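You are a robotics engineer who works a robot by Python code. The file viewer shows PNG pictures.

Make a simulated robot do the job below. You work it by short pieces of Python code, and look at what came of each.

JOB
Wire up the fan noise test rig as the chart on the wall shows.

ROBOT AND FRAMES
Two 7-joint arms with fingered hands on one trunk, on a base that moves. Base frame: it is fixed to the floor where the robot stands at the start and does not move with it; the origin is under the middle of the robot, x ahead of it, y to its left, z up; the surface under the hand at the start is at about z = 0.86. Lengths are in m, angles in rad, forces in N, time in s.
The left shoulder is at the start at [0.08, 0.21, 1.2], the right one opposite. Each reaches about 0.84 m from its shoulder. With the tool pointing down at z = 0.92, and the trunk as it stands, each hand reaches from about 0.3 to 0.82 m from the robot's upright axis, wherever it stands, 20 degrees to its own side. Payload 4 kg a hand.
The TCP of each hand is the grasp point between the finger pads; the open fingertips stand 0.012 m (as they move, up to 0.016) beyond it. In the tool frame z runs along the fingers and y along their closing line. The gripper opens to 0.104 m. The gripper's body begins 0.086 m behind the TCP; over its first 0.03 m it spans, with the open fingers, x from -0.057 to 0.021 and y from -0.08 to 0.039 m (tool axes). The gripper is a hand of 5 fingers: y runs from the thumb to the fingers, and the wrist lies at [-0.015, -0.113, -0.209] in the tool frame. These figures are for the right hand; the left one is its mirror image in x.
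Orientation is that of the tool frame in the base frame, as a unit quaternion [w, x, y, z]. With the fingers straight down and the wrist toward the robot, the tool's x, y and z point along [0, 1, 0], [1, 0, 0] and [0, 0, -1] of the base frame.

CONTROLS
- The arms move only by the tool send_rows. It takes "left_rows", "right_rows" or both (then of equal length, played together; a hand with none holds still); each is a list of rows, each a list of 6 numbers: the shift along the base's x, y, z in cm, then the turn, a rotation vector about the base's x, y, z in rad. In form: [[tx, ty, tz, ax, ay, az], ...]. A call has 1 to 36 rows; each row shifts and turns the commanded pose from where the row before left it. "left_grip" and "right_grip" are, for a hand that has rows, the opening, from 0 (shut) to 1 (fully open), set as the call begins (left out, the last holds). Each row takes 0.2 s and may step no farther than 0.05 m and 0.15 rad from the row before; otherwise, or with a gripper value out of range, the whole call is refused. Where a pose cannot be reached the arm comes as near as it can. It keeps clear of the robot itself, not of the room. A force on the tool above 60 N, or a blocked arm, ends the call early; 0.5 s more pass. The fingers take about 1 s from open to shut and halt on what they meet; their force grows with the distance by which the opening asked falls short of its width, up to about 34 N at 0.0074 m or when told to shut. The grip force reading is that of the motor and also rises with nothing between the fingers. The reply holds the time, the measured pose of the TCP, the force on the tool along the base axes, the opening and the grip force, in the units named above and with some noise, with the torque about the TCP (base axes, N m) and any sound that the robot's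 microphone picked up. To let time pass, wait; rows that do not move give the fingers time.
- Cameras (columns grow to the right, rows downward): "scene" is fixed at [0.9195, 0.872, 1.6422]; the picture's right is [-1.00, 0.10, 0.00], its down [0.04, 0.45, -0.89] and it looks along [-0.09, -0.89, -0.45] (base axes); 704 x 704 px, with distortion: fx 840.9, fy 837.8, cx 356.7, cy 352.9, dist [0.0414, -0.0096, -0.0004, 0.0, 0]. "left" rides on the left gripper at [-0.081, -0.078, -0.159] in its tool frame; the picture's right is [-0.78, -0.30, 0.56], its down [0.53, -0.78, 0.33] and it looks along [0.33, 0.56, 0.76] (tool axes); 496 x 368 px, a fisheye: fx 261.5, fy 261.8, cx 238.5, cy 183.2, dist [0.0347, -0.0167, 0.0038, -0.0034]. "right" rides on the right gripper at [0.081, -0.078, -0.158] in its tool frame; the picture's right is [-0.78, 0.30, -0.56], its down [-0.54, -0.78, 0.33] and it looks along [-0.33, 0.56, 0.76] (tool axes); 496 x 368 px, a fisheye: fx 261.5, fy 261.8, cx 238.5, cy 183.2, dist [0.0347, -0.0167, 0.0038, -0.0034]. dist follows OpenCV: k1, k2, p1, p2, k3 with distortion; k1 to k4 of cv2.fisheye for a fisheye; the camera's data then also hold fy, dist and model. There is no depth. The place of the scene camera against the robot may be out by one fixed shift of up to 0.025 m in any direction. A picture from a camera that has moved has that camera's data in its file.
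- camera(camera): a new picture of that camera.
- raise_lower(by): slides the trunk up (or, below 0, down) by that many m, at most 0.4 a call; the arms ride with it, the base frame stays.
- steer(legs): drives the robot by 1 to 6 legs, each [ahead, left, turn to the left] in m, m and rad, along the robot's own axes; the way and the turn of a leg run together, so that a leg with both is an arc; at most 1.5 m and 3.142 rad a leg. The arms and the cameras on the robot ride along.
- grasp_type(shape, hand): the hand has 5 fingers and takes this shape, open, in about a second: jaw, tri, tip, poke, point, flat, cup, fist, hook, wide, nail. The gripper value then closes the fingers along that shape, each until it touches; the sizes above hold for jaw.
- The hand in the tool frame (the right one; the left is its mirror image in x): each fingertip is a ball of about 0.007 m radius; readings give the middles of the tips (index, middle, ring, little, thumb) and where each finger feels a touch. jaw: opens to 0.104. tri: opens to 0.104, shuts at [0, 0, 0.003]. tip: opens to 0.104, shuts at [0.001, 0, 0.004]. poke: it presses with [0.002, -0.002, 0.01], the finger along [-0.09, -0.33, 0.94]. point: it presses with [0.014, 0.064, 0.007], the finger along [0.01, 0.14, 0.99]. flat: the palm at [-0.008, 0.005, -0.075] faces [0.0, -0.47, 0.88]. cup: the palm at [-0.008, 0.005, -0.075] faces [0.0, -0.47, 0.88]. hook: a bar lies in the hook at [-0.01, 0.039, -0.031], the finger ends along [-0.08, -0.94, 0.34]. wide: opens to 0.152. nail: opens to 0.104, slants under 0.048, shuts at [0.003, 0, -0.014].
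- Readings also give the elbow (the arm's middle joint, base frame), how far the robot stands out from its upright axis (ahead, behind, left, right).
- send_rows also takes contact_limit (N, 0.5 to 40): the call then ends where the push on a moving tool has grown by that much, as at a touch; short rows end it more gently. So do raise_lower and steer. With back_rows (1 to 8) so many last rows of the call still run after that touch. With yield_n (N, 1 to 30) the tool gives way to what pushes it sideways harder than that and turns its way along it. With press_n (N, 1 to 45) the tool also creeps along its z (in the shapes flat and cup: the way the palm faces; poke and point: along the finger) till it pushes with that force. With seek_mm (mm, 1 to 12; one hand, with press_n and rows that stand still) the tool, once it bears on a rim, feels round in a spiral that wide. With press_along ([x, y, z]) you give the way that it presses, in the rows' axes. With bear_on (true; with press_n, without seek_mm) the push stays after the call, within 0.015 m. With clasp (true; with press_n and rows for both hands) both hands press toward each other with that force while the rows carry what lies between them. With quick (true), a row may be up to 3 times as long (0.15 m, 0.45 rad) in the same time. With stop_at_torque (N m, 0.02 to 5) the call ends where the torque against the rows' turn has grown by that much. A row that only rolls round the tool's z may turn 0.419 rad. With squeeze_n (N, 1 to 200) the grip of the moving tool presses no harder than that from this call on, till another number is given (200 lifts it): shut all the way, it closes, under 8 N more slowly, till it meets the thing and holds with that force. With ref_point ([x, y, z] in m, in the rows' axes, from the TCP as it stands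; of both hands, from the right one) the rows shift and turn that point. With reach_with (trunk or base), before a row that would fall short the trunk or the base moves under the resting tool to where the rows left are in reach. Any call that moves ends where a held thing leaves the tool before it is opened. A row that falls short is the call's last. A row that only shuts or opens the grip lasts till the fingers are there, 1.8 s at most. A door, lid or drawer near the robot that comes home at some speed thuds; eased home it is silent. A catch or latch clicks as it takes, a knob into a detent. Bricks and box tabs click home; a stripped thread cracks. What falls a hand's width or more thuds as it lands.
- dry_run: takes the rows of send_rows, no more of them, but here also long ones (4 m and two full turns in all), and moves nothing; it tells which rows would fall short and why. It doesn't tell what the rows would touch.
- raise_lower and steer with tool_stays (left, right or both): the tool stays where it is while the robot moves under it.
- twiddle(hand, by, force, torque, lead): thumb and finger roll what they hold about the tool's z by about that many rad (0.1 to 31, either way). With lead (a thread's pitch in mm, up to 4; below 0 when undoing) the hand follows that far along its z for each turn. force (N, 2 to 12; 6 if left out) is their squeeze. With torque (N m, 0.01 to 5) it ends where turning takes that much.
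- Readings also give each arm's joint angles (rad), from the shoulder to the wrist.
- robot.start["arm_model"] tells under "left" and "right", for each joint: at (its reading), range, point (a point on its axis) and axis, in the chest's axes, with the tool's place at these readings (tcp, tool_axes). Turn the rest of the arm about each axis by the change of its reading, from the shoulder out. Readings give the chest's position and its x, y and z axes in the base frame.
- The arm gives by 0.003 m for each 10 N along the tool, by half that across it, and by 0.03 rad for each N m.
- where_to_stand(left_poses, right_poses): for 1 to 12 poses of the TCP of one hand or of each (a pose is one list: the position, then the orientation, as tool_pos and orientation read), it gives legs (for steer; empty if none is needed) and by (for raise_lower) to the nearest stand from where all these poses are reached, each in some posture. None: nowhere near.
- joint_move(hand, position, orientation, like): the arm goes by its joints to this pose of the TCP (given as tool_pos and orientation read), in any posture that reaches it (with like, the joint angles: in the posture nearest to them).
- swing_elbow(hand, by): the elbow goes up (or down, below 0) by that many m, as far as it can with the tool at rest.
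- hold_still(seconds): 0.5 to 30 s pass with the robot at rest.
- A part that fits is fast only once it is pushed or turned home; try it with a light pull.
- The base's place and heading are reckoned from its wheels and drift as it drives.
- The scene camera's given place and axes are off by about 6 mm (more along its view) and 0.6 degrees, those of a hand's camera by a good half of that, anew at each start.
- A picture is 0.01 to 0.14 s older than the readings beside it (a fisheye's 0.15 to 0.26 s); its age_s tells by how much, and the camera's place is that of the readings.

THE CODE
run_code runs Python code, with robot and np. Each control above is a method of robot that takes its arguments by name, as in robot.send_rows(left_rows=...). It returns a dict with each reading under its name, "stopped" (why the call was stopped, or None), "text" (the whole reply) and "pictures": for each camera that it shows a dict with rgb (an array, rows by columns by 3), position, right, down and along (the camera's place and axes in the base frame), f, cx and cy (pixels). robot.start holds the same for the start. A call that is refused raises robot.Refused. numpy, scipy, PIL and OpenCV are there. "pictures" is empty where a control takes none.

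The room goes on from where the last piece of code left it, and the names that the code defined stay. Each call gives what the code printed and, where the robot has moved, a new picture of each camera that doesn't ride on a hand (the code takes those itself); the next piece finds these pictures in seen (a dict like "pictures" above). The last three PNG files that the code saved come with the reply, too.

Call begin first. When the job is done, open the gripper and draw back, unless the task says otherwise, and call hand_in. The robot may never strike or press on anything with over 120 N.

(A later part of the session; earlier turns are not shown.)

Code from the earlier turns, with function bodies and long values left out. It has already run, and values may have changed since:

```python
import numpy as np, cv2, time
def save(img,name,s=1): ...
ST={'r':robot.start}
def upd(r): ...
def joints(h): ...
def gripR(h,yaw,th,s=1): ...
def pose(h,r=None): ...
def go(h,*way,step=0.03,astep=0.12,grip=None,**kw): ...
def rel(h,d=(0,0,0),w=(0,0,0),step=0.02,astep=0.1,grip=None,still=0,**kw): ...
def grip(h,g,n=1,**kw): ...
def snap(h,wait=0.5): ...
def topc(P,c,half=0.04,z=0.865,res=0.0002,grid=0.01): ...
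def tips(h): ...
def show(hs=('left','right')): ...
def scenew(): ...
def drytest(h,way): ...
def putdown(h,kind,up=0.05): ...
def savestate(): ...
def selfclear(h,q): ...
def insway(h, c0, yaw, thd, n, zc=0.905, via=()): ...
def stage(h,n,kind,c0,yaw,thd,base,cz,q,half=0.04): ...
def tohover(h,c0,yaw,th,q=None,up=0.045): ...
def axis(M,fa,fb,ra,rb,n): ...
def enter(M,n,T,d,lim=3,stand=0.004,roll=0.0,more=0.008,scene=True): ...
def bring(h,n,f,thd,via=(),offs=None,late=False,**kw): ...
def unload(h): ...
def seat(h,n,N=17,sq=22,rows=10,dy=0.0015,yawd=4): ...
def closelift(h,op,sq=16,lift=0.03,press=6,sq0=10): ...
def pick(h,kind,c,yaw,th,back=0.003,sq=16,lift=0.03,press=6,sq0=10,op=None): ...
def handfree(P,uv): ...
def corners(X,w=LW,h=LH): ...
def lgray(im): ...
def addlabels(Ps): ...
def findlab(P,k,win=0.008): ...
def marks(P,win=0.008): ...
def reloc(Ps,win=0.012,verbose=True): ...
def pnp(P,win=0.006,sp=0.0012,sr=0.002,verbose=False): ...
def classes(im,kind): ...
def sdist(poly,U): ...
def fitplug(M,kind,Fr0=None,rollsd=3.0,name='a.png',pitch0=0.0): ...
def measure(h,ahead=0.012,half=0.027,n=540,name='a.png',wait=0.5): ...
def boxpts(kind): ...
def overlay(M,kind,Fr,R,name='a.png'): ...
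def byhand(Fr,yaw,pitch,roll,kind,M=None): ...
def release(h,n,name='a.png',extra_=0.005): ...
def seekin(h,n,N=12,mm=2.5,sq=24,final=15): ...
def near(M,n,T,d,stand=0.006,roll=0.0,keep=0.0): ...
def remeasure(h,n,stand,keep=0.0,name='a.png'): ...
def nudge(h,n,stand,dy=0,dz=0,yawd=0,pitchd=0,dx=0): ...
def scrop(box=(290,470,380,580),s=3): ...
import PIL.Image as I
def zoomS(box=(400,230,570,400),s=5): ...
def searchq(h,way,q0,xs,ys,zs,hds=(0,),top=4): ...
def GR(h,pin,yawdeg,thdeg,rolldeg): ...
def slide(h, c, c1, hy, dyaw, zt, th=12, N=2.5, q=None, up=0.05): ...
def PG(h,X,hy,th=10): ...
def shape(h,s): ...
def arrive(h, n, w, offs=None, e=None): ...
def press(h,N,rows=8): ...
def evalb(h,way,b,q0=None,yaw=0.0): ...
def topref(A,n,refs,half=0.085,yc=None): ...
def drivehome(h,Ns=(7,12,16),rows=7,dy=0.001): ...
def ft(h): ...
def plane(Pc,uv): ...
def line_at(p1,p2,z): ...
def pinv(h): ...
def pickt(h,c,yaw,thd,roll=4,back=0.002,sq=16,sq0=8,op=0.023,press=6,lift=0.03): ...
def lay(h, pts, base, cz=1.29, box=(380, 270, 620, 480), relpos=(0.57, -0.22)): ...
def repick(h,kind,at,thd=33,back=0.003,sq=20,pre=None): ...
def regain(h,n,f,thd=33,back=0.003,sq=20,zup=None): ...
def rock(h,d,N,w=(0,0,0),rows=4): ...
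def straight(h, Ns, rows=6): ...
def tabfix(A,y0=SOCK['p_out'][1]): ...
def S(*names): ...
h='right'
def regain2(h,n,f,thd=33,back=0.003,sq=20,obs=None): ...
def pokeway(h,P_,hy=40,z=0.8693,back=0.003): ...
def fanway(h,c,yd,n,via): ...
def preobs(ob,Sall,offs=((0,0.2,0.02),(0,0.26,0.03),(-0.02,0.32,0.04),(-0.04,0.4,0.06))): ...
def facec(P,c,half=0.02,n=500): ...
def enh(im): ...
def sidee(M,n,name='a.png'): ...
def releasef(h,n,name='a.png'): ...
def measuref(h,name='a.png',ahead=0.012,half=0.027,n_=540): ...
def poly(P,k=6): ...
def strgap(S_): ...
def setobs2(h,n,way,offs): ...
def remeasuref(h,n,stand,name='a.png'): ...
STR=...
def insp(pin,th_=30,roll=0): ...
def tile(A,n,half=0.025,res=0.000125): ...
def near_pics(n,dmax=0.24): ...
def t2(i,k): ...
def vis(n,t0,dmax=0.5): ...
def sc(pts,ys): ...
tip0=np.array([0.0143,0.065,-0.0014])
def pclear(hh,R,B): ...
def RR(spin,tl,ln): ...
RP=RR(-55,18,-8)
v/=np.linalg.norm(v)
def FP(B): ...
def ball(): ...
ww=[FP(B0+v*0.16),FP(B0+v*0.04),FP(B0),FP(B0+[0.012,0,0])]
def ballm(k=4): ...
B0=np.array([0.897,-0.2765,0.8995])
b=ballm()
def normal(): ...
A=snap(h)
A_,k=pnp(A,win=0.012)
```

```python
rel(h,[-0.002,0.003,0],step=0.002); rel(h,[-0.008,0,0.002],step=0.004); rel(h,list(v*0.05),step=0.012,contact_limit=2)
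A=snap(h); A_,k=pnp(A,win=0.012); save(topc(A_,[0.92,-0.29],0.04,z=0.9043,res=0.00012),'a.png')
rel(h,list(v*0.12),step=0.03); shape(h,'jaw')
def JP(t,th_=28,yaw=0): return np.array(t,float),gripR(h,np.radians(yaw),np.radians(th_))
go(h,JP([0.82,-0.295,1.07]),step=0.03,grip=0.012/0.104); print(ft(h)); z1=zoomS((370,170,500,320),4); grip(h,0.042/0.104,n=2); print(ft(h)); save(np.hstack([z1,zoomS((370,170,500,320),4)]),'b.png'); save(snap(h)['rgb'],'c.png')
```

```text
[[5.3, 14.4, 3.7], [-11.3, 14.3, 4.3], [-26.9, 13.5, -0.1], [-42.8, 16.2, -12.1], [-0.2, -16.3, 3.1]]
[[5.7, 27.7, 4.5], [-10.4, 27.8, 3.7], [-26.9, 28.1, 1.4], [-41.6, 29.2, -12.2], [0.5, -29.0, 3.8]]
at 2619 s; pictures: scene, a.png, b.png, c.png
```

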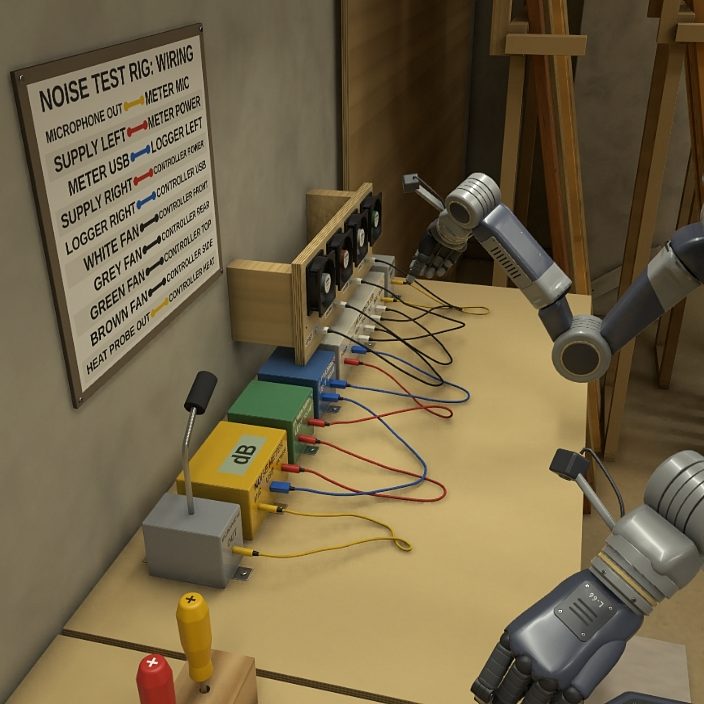

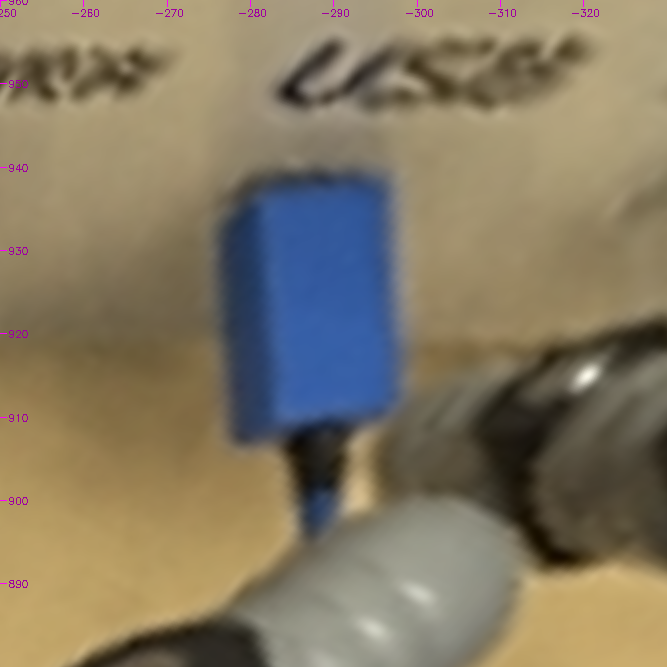

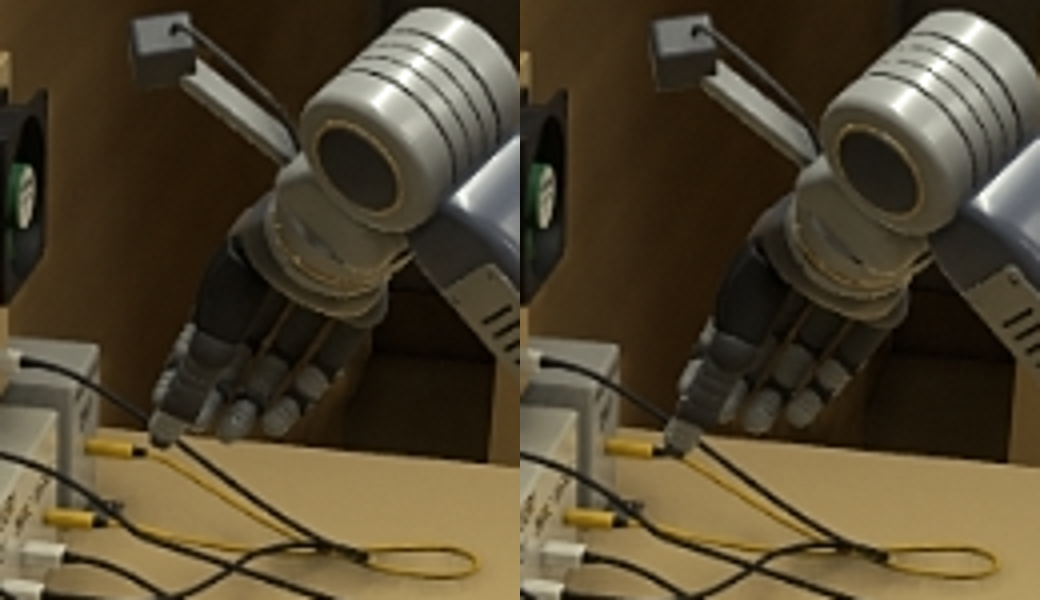

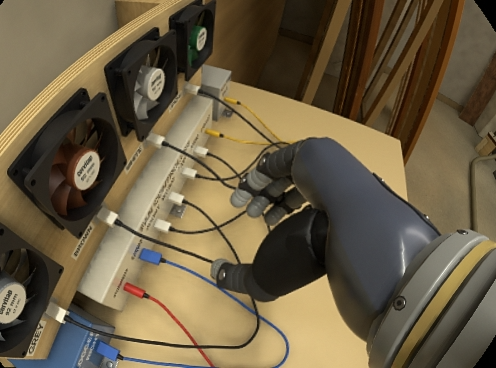

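```python
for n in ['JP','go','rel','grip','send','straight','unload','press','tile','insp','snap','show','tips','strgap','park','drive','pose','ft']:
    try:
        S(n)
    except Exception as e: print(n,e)
show(h)
```

```text
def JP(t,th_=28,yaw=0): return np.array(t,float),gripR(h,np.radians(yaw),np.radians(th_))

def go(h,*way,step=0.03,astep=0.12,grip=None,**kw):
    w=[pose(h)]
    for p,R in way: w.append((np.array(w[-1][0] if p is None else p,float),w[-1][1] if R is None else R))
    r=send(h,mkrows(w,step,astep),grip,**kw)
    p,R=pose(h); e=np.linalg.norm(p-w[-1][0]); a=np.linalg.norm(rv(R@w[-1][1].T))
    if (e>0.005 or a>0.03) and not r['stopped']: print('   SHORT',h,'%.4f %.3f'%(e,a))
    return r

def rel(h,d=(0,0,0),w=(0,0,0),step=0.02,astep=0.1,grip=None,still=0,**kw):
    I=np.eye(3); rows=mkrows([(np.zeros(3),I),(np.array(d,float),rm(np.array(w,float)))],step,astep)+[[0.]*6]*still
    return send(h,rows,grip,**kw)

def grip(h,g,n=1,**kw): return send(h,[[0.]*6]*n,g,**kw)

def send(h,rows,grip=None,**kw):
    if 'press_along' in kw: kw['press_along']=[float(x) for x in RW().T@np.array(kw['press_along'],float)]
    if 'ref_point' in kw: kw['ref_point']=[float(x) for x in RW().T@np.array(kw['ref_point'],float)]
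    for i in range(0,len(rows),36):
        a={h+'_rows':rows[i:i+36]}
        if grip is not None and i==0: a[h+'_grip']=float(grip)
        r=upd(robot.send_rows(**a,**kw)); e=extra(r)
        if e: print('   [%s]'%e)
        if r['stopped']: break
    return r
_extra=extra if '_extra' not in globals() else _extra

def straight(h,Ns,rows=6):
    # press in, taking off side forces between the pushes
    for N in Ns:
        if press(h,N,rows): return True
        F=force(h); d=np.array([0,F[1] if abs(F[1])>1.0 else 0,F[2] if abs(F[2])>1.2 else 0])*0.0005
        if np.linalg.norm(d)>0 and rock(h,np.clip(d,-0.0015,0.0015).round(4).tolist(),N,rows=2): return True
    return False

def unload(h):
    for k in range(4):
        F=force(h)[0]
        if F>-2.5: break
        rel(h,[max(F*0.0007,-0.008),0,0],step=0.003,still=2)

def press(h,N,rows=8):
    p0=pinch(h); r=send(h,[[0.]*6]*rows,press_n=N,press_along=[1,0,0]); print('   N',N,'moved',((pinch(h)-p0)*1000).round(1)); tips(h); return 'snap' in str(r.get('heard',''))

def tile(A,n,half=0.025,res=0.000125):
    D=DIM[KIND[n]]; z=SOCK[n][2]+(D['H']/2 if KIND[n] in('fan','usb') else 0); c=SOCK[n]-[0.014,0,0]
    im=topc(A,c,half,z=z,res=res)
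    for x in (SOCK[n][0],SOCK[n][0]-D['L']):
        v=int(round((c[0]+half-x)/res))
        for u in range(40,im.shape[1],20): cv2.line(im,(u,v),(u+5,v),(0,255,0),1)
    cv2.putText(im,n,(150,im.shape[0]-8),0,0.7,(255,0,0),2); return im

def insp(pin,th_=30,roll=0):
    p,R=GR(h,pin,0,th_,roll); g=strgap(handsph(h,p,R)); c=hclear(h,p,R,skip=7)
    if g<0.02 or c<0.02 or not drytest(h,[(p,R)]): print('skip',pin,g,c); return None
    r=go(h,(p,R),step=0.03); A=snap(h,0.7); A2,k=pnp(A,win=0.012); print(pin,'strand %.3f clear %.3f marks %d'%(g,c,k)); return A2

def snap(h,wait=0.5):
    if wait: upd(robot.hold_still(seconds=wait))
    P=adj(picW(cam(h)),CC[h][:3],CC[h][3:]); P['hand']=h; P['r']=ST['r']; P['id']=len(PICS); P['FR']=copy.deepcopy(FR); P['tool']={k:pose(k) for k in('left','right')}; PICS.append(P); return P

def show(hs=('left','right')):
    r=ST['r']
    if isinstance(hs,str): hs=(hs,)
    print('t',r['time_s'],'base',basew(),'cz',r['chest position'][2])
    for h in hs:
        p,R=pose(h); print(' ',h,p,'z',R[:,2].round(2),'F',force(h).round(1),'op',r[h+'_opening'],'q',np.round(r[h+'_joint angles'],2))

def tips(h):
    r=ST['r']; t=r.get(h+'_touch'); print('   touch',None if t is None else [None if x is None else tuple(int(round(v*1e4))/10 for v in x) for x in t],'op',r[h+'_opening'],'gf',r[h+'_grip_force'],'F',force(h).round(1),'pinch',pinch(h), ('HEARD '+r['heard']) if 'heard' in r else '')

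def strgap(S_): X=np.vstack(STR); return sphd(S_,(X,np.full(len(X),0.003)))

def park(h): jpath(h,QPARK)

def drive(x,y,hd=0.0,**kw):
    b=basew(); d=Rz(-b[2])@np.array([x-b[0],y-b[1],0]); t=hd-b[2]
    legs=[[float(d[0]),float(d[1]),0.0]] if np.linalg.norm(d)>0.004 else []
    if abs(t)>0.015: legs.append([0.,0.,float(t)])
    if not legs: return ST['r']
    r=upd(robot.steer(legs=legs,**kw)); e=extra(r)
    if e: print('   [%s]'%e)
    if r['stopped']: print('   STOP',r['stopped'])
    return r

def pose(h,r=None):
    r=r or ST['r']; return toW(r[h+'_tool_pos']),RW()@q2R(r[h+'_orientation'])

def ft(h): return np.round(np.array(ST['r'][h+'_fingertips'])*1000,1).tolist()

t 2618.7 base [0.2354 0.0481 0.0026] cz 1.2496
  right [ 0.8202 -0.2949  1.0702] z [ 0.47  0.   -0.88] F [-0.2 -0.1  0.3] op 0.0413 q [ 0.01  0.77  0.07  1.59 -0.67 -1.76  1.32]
at 2619 s; pictures: none, as the robot has not moved
```

```python
A=snap(h,0.7); A2,k=pnp(A,win=0.012); print(k)
save(A2['rgb'],'a.png') if False else None
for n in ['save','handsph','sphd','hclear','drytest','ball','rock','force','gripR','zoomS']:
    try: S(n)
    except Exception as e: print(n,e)
print(len(STR),[np.array(s).shape for s in STR])
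from PIL import Image
Image.fromarray(cv2.resize(A2['rgb'],None,fx=2,fy=2,interpolation=cv2.INTER_CUBIC)).save('a.png')
```

```text
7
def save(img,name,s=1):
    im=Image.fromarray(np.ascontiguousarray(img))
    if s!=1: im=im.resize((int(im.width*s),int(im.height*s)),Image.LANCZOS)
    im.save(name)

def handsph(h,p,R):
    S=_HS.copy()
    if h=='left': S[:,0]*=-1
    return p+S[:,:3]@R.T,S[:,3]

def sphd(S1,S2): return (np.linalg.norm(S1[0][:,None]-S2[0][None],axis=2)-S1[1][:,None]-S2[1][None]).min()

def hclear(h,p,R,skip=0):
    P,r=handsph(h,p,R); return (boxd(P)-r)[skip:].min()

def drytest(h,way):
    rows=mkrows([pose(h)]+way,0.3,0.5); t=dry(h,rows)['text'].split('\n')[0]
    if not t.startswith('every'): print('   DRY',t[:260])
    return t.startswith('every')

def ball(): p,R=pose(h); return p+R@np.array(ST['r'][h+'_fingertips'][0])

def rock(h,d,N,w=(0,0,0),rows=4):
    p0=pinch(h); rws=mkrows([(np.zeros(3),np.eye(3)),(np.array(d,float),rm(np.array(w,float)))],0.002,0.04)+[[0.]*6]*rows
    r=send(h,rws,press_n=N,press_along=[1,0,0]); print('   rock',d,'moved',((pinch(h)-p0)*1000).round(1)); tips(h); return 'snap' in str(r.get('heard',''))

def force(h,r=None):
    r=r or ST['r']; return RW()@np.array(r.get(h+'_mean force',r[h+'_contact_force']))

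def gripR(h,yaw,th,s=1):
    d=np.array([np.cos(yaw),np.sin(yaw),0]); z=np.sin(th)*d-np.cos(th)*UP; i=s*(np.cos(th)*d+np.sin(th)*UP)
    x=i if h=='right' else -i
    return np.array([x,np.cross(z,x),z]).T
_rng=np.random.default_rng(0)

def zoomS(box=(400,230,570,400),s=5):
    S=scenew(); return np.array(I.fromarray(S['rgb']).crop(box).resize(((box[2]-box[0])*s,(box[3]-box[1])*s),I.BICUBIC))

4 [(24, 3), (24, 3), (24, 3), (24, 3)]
at 2619 s; pictures: scene, a.png
```

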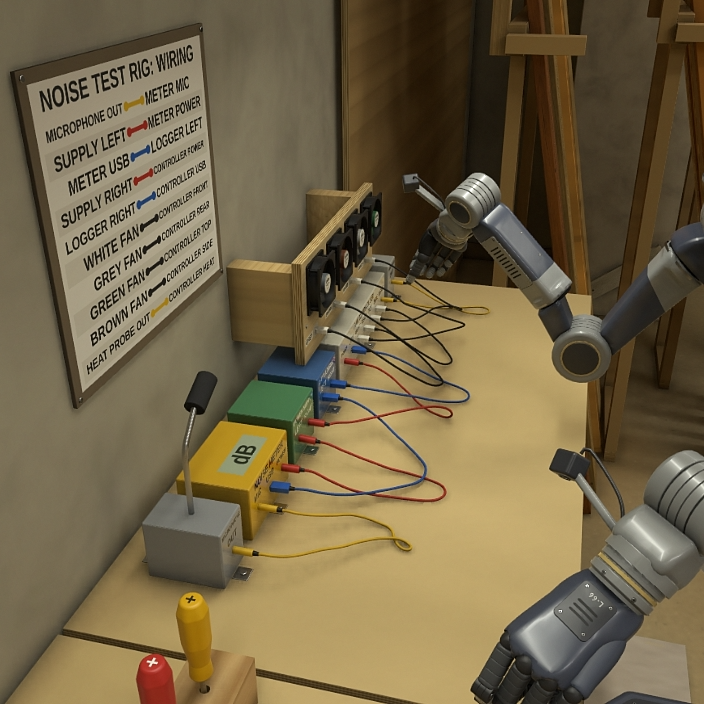

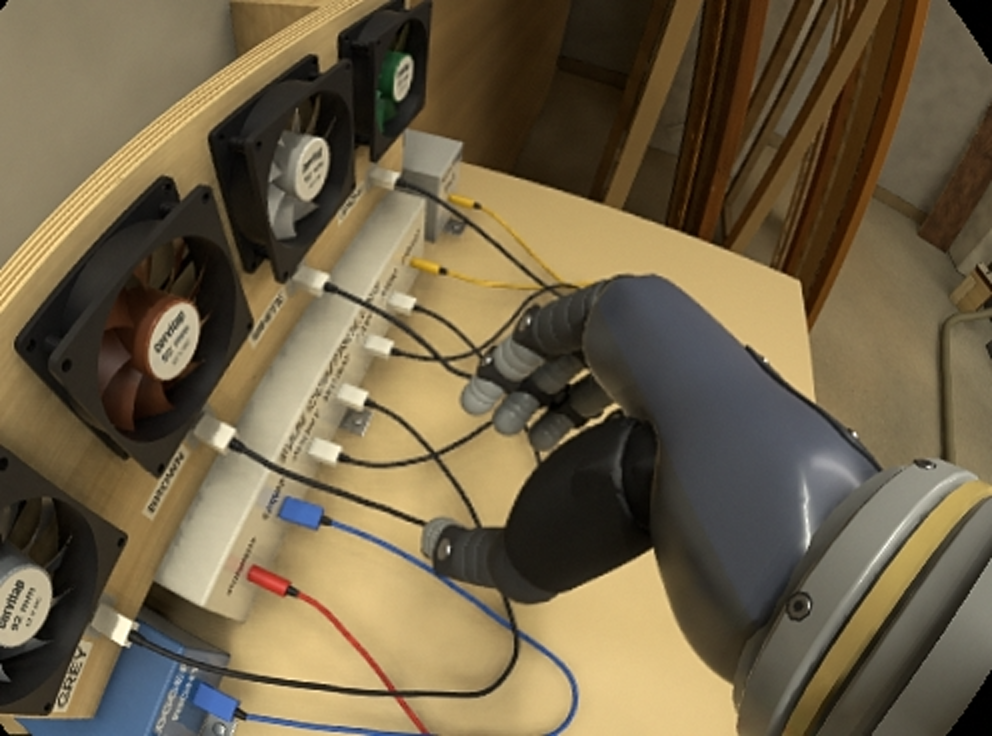

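```python
print(np.round(STR[1][:12],3) if abs(STR[1][0][1]+0.29)<0.03 else [s[0] for s in STR])
r=go(h,JP((0.834,-0.297,1.07)),JP((0.872,-0.297,0.999)),step=0.02)
show(h); A=snap(h,0.7); A2,k=pnp(A,win=0.012); print(k); save(A2['rgb'],'a.png',2); print(ft(h))
```

```text
[array([ 0.95  , -0.1735,  0.992 ]), array([ 0.95  , -0.4135,  0.992 ]), array([ 0.95  , -0.5335,  0.992 ]), array([ 0.95  , -0.2935,  0.992 ])]
t 2621.1 base [0.2354 0.0481 0.0026] cz 1.2497
  right [ 0.8732 -0.2974  0.9987] z [ 0.47 -0.   -0.88] F [-0.4 -0.2  0.6] op 0.0413 q [ 0.01  0.75  0.08  1.32 -0.66 -1.52  1.49]
1
[[5.7, 27.7, 4.5], [-10.4, 27.8, 3.7], [-26.9, 28.1, 1.4], [-41.6, 29.2, -12.2], [0.5, -29.0, 3.8]]
at 2622 s; pictures: scene, a.png
```

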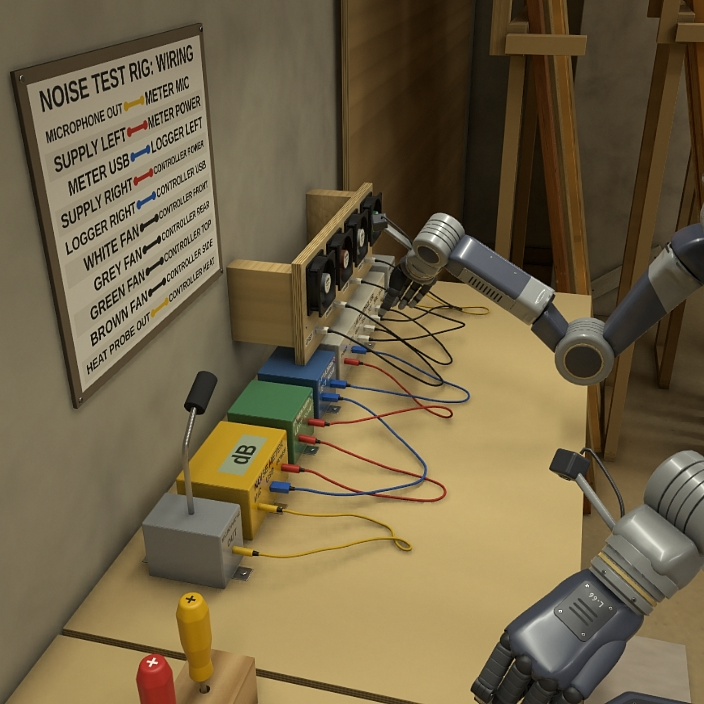

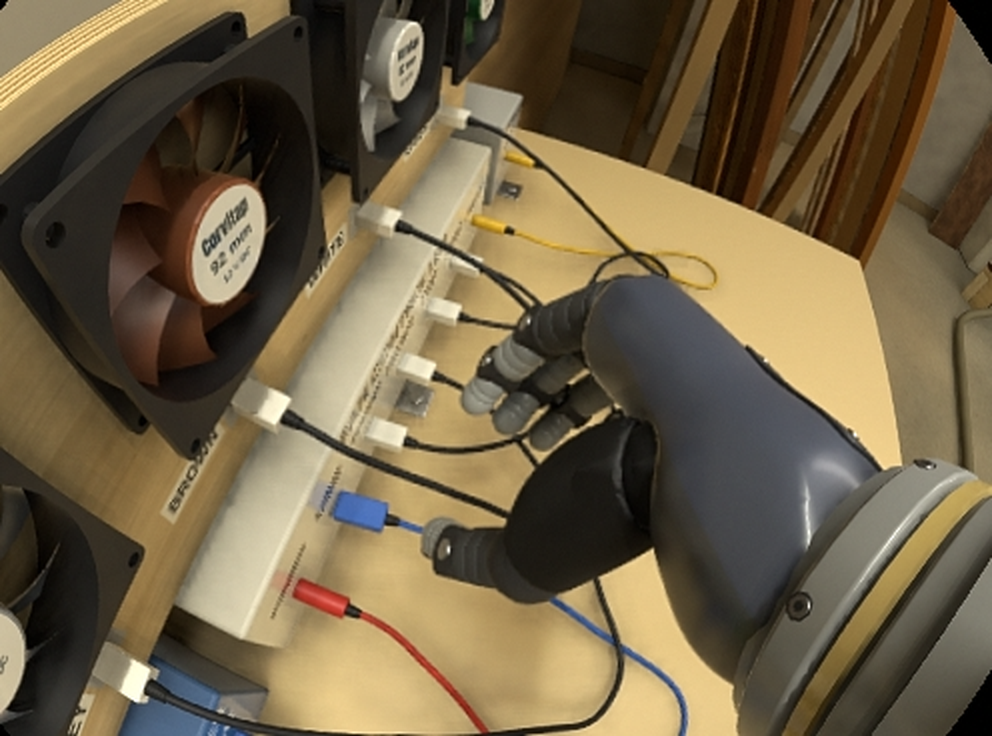

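```python
r=go(h,JP((0.902,-0.296,0.9425)),step=0.01,contact_limit=1.8)
show(h); tips(h); A=snap(h,0.7); save(A['rgb'],'a.png',2)
```

```text
t 2624.7 base [0.2354 0.0481 0.0026] cz 1.2496
  right [ 0.9013 -0.2967  0.9422] z [ 0.47 -0.   -0.88] F [ 0.2 -0.1  0.3] op 0.0413 q [ 0.01  0.75  0.08  1.1  -0.68 -1.36  1.63]
   touch None op 0.0413 gf 0.2 F [ 0.2 -0.1  0.3] pinch [ 0.8972 -0.2947  0.9564]
at 2625 s; pictures: scene, a.png
```

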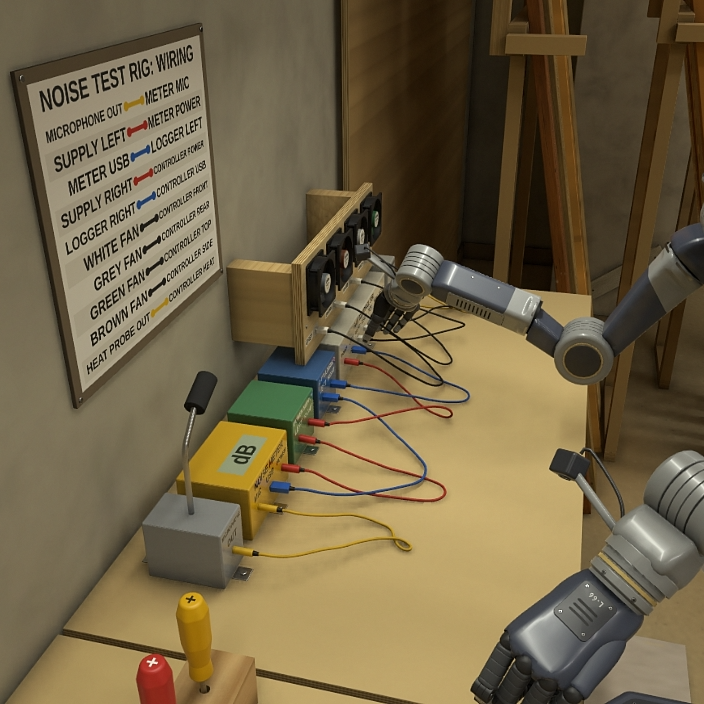

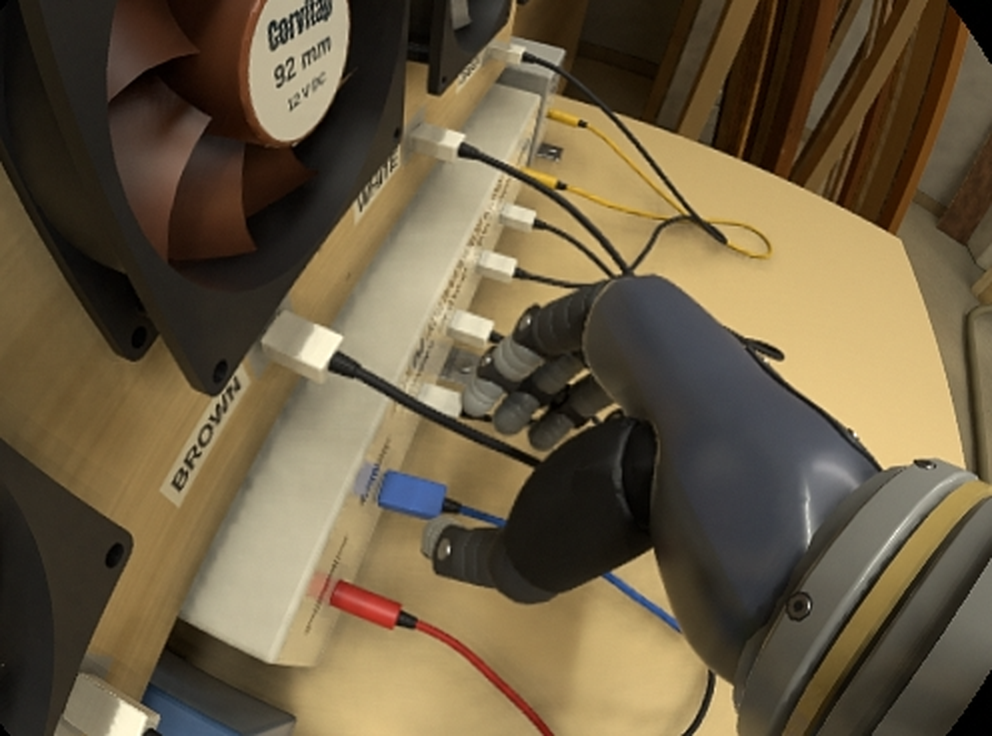

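```python
r=go(h,JP((0.910,-0.2885,0.926)),step=0.006,contact_limit=1.8,grip=0.034/0.104)
show(h); tips(h); A=snap(h,0.7); A2,k=pnp(A,win=0.012); print(k); save(A['rgb'],'a.png',2)
p,R=pose(h); print([np.round(p+R@np.array(t),4) for t in ST['r'][h+'_fingertips']])
save(tile(A,'c_usb'),'b.png',2)
```

```text
t 2626.6 base [0.2354 0.0481 0.0026] cz 1.2497
  right [ 0.9101 -0.2883  0.9257] z [ 0.47  0.   -0.88] F [ 0.   0.  -0.5] op 0.0354 q [-0.    0.76  0.08  1.03 -0.69 -1.32  1.68]
   touch None op 0.0354 gf 0.0 F [ 0.   0.  -0.5] pinch [ 0.906  -0.2863  0.9399] 
2
[array([ 0.9174, -0.3118,  0.9252]), array([ 0.9021, -0.3127,  0.9173]), array([ 0.8874, -0.3128,  0.9113]), array([ 0.867 , -0.3148,  0.9156]), array([ 0.9122, -0.2641,  0.9232])]
at 2627 s; pictures: scene, a.png, b.png
```

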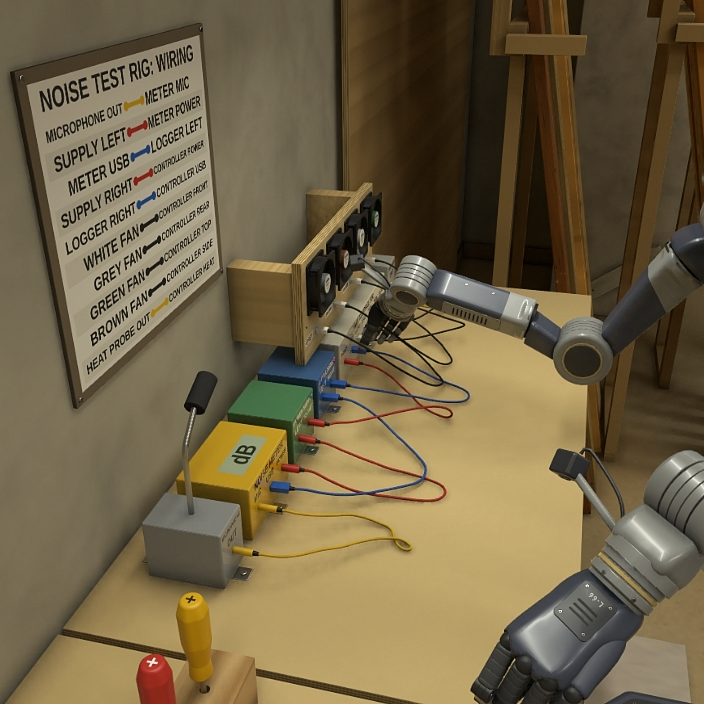

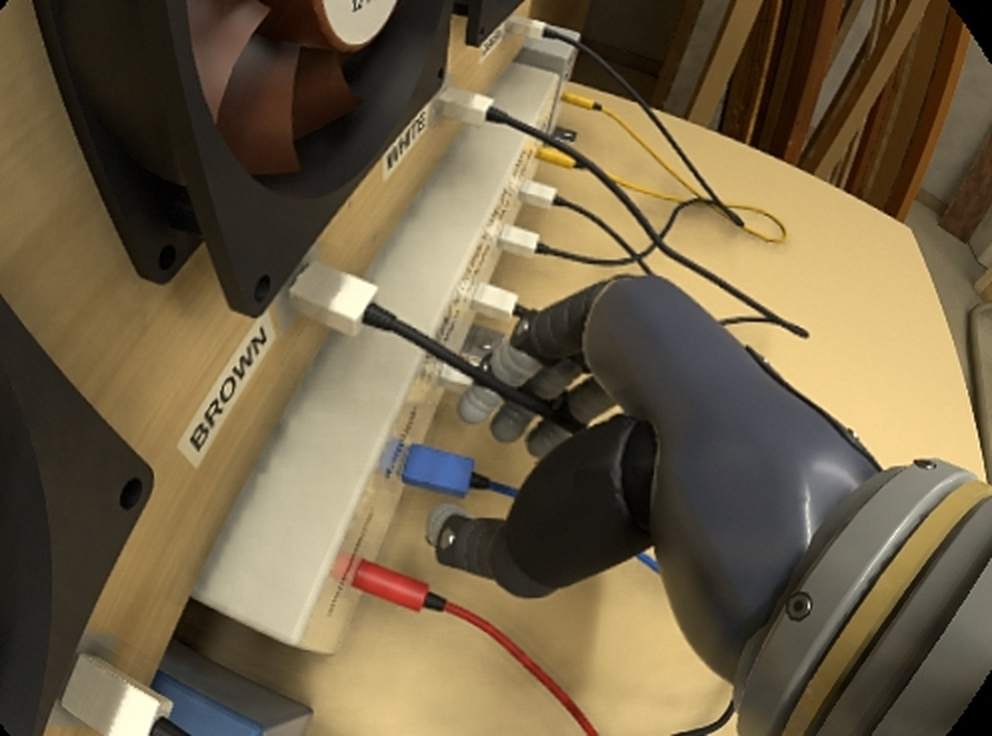

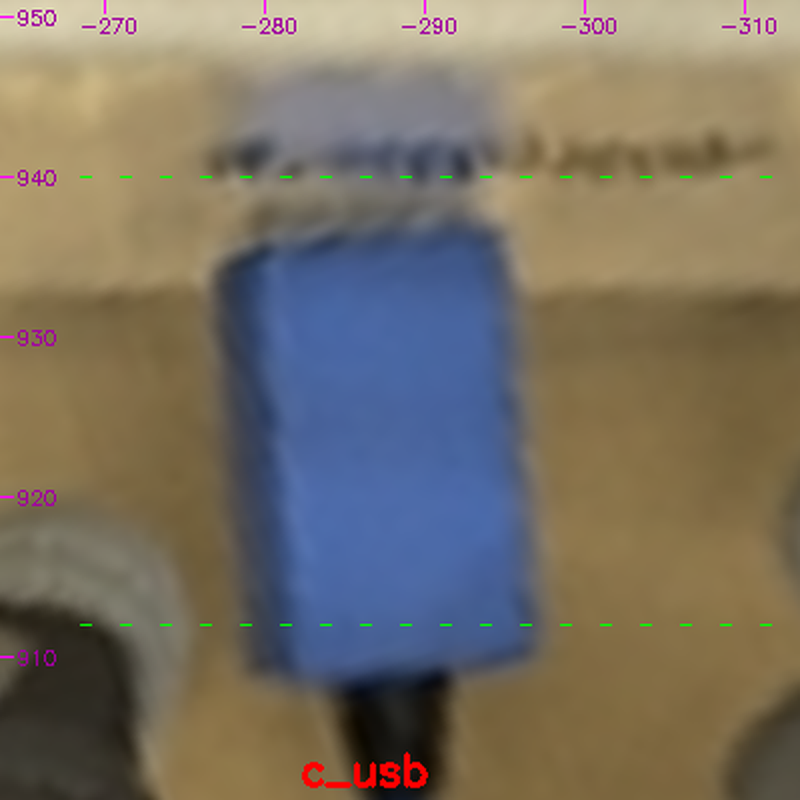

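```python
r=go(h,JP((0.9205,-0.2883,0.904)),step=0.005,contact_limit=1.8)
show(h); tips(h); A=snap(h,0.7); save(A['rgb'],'a.png',2)
p,R=pose(h); print([np.round(p+R@np.array(t),4) for t in ST['r'][h+'_fingertips']])
save(tile(A,'c_usb',half=0.035,res=0.000175),'b.png',2)
```

```text
t 2628.7 base [0.2354 0.0481 0.0026] cz 1.2496
  right [ 0.9193 -0.2887  0.9043] z [ 0.46  0.   -0.89] F [ 0.9 -0.1 -0.8] op 0.0354 q [ 0.    0.78  0.07  0.93 -0.7  -1.26  1.74]
   touch None op 0.0354 gf 0.0 F [ 0.9 -0.1 -0.8] pinch [ 0.9153 -0.2867  0.9186] 
[array([ 0.9262, -0.3125,  0.9041]), array([ 0.9109, -0.3132,  0.8962]), array([ 0.8961, -0.3132,  0.8903]), array([ 0.8758, -0.3152,  0.8946]), array([ 0.9212, -0.2648,  0.9023])]
at 2629 s; pictures: scene, a.png, b.png
```

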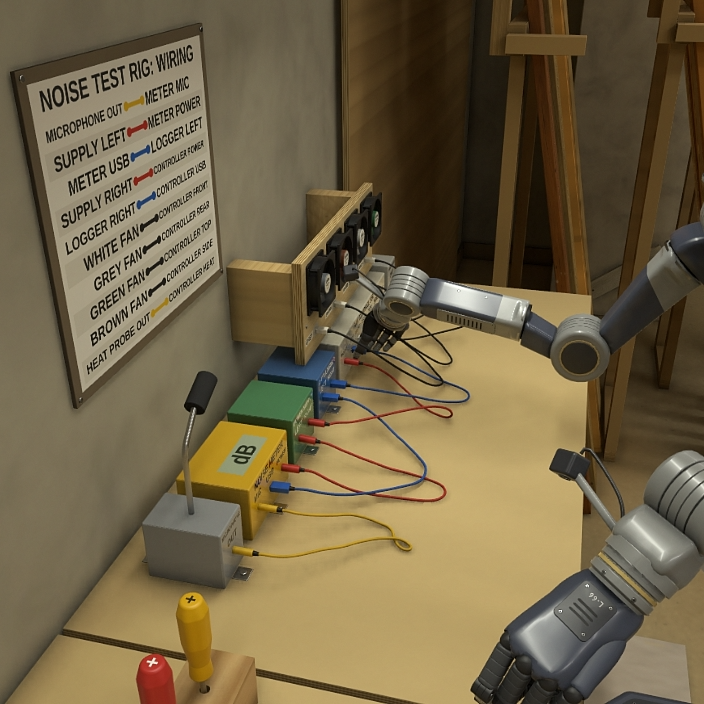

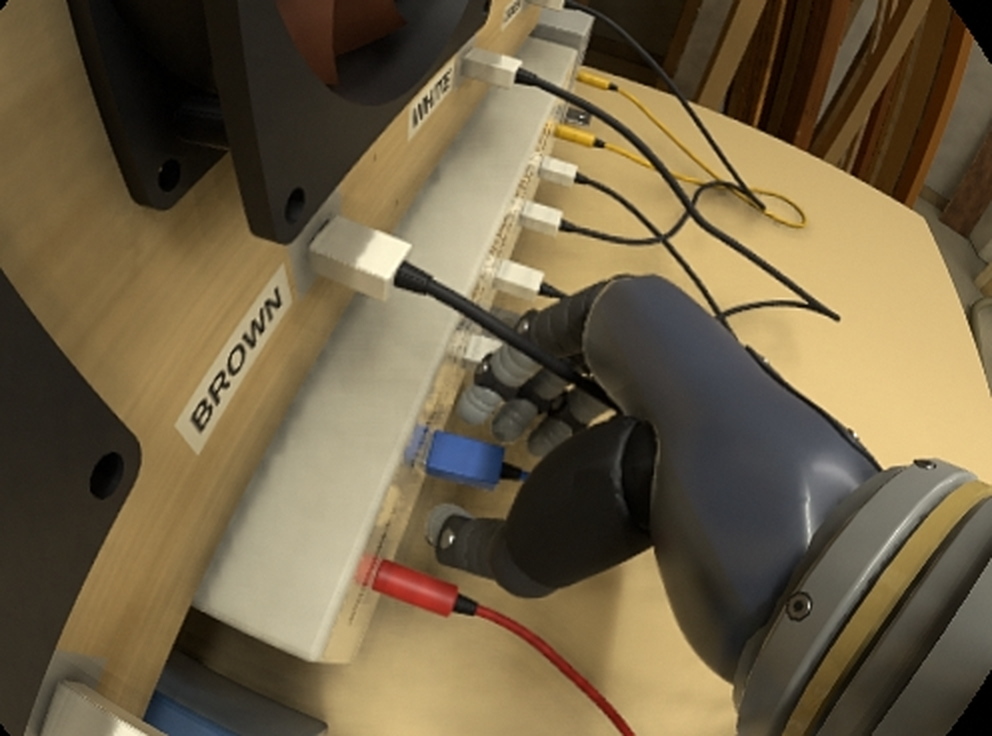

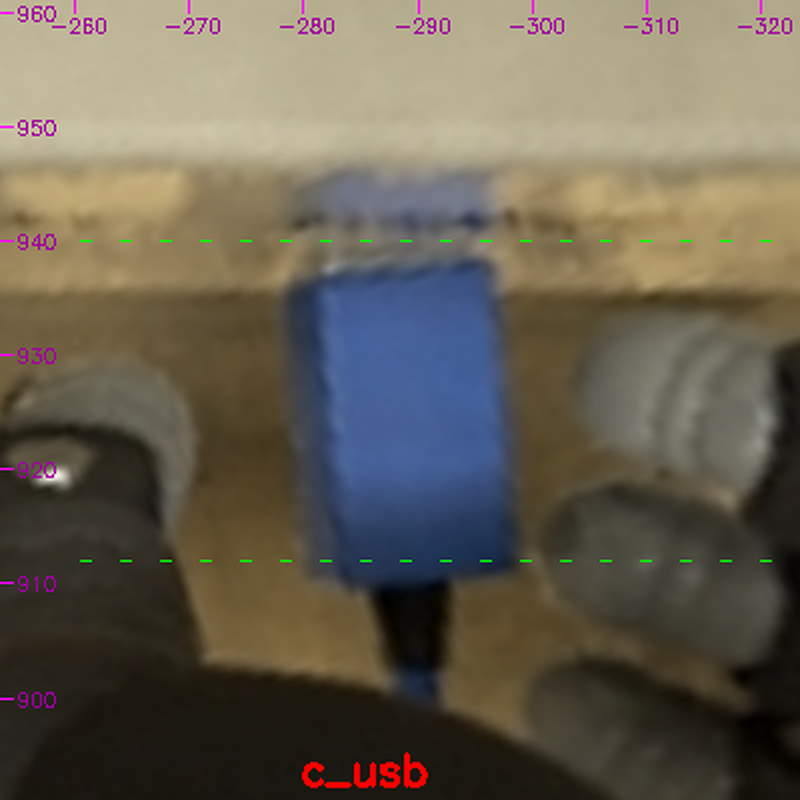

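```python
rel(h,[0.0018,-0.0006,0],still=1)
r=grip(h,0.021/0.104,n=2,squeeze_n=15); tips(h)
r=grip(h,0.011/0.104,n=4,squeeze_n=15); tips(h)
show(h); A=snap(h,0.7); save(A['rgb'],'a.png',2)
p,R=pose(h); print([np.round(p+R@np.array(t),4) for t in ST['r'][h+'_fingertips']])
save(tile(A,'c_usb',half=0.035,res=0.000175),'b.png',2)
```

```text
touch [(5.3, 8.6, 4.5), (-10.8, 10.7, 3.9), None, None, (1.1, -6.4, 2.0)] op 0.0189 gf 3.4 F [0.  0.  0.1] pinch [ 0.9178 -0.2868  0.9169] 
   touch [(5.6, 8.8, 4.3), (-11.7, 10.3, 4.1), None, None, (0.4, -7.2, 2.1)] op 0.0142 gf 14.7 F [-0.2  0.   0.5] pinch [ 0.9175 -0.2867  0.9173] 
t 2632.7 base [0.2354 0.0481 0.0026] cz 1.2497
  right [ 0.9216 -0.2887  0.9031] z [ 0.47 -0.   -0.88] F [-0.2  0.   0.5] op 0.0142 q [ 0.    0.79  0.07  0.91 -0.7  -1.25  1.74]
[array([ 0.9286, -0.3032,  0.9019]), array([ 0.9124, -0.304 ,  0.8942]), array([ 0.8979, -0.2977,  0.8896]), array([ 0.8782, -0.3003,  0.8944]), array([ 0.9222, -0.2767,  0.9022])]
at 2633 s; pictures: scene, a.png, b.png
```

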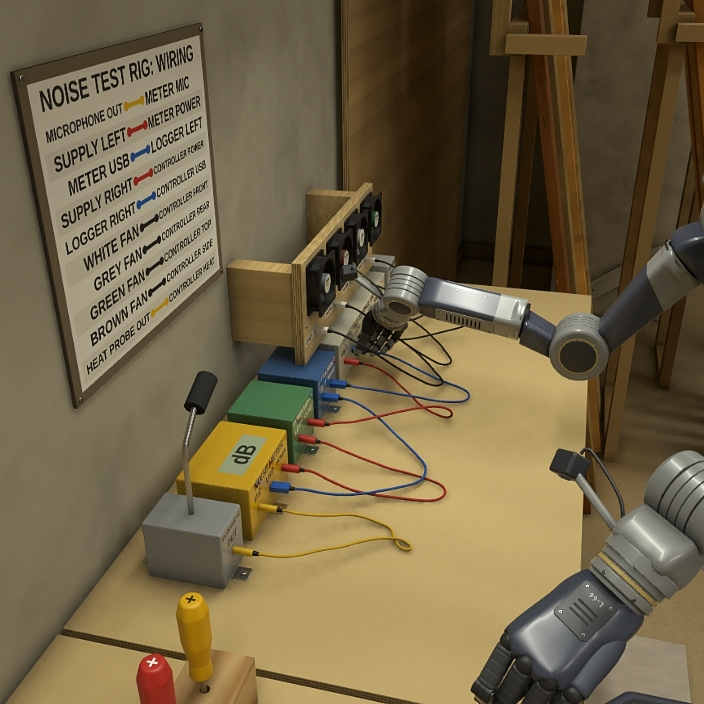

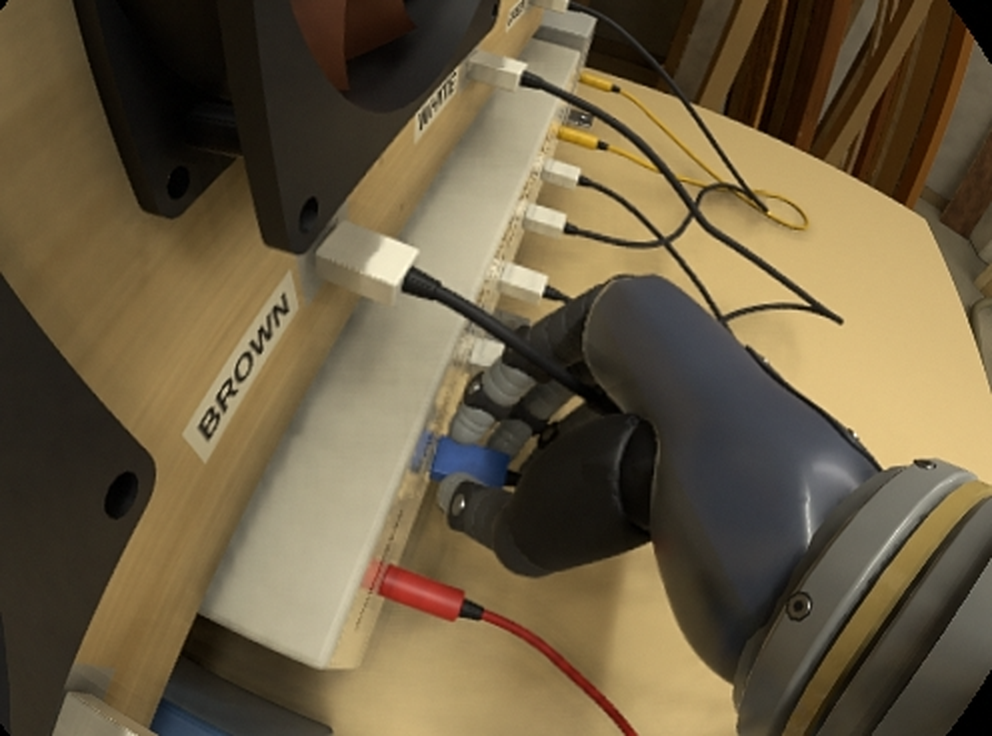

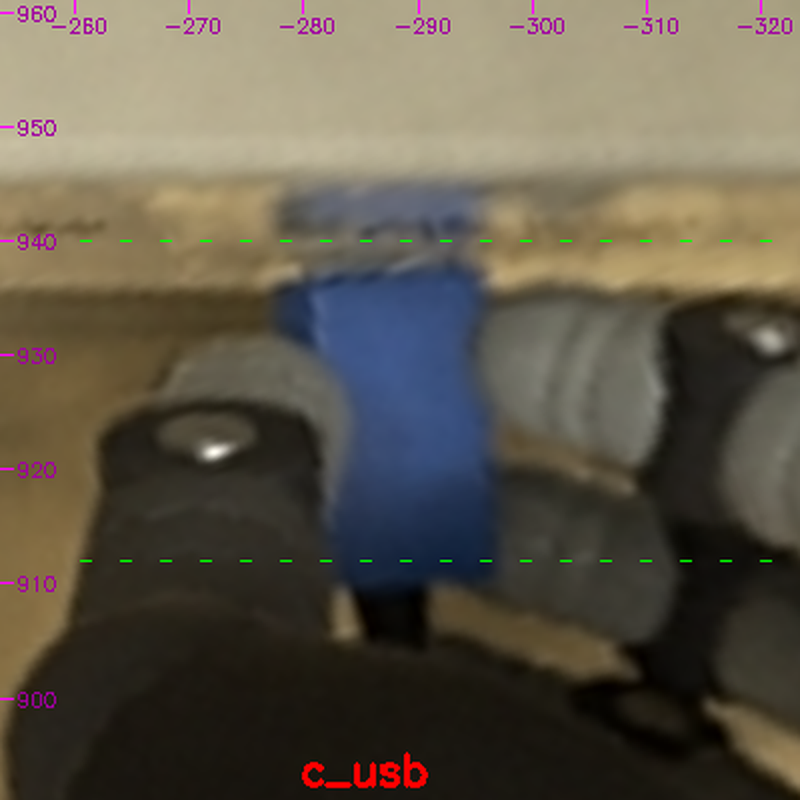

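```python
rel(h,[0,0.0008,0],still=2); tips(h)
ok=straight(h,(6,10)); print(ok)
show(h); A=snap(h,0); save(A['rgb'],'a.png',2)
save(tile(A,'c_usb',half=0.035,res=0.000175),'b.png',2)
```

```text
touch [(5.3, 9.4, 3.8), (-11.5, 9.9, 4.3), None, None, (1.7, -5.8, 2.2)] op 0.0142 gf 13.4 F [-0.4 -0.2  1.4] pinch [ 0.9175 -0.2865  0.9172] 
   N 6 moved [ 1.2 -0.3  1.8]
   touch [(4.9, 9.2, 4.4), (-11.2, 10.0, 3.8), None, None, (-0.4, -6.5, 1.6)] op 0.0136 gf 10.7 F [-4.4 -0.3  1.4] pinch [ 0.9186 -0.2868  0.9191] 
   rock [0.0, 0.0, 0.0007] moved [ 0.2 -0.4  1.8]
   touch [(5.3, 9.0, 5.0), (-12.6, 9.6, 4.5), None, None, (0.4, -7.3, 2.7)] op 0.0123 gf 7.7 F [-5.8 -0.6  1.5] pinch [ 0.9189 -0.2872  0.9209] 
   N 10 moved [ 2.5 -0.2 -1.6]
   touch [(8.4, 12.4, 9.9), (-10.7, 7.7, 4.2), None, None, (-1.4, -9.8, 2.6)] op 0.0119 gf 1.8 F [-7.4 -0.8  2.1] pinch [ 0.9214 -0.2875  0.9193] 
   rock [0.0, 0.0, 0.001] moved [-0.3  0.1  0.1]
   touch [(8.4, 11.8, 10.0), (-11.0, 6.7, 4.0), None, None, (-1.2, -8.7, 4.4)] op 0.0095 gf 0.9 F [-10.   -0.9   1.3] pinch [ 0.921  -0.2874  0.9194] 
False
t 2639.6 base [0.2354 0.0481 0.0026] cz 1.2497
  right [ 0.925  -0.2894  0.9051] z [ 0.46 -0.   -0.89] F [-10.   -0.9   1.3] op 0.0095 q [ 0.    0.82  0.07  0.87 -0.71 -1.26  1.76]
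at 2640 s; pictures: scene, a.png, b.png
```

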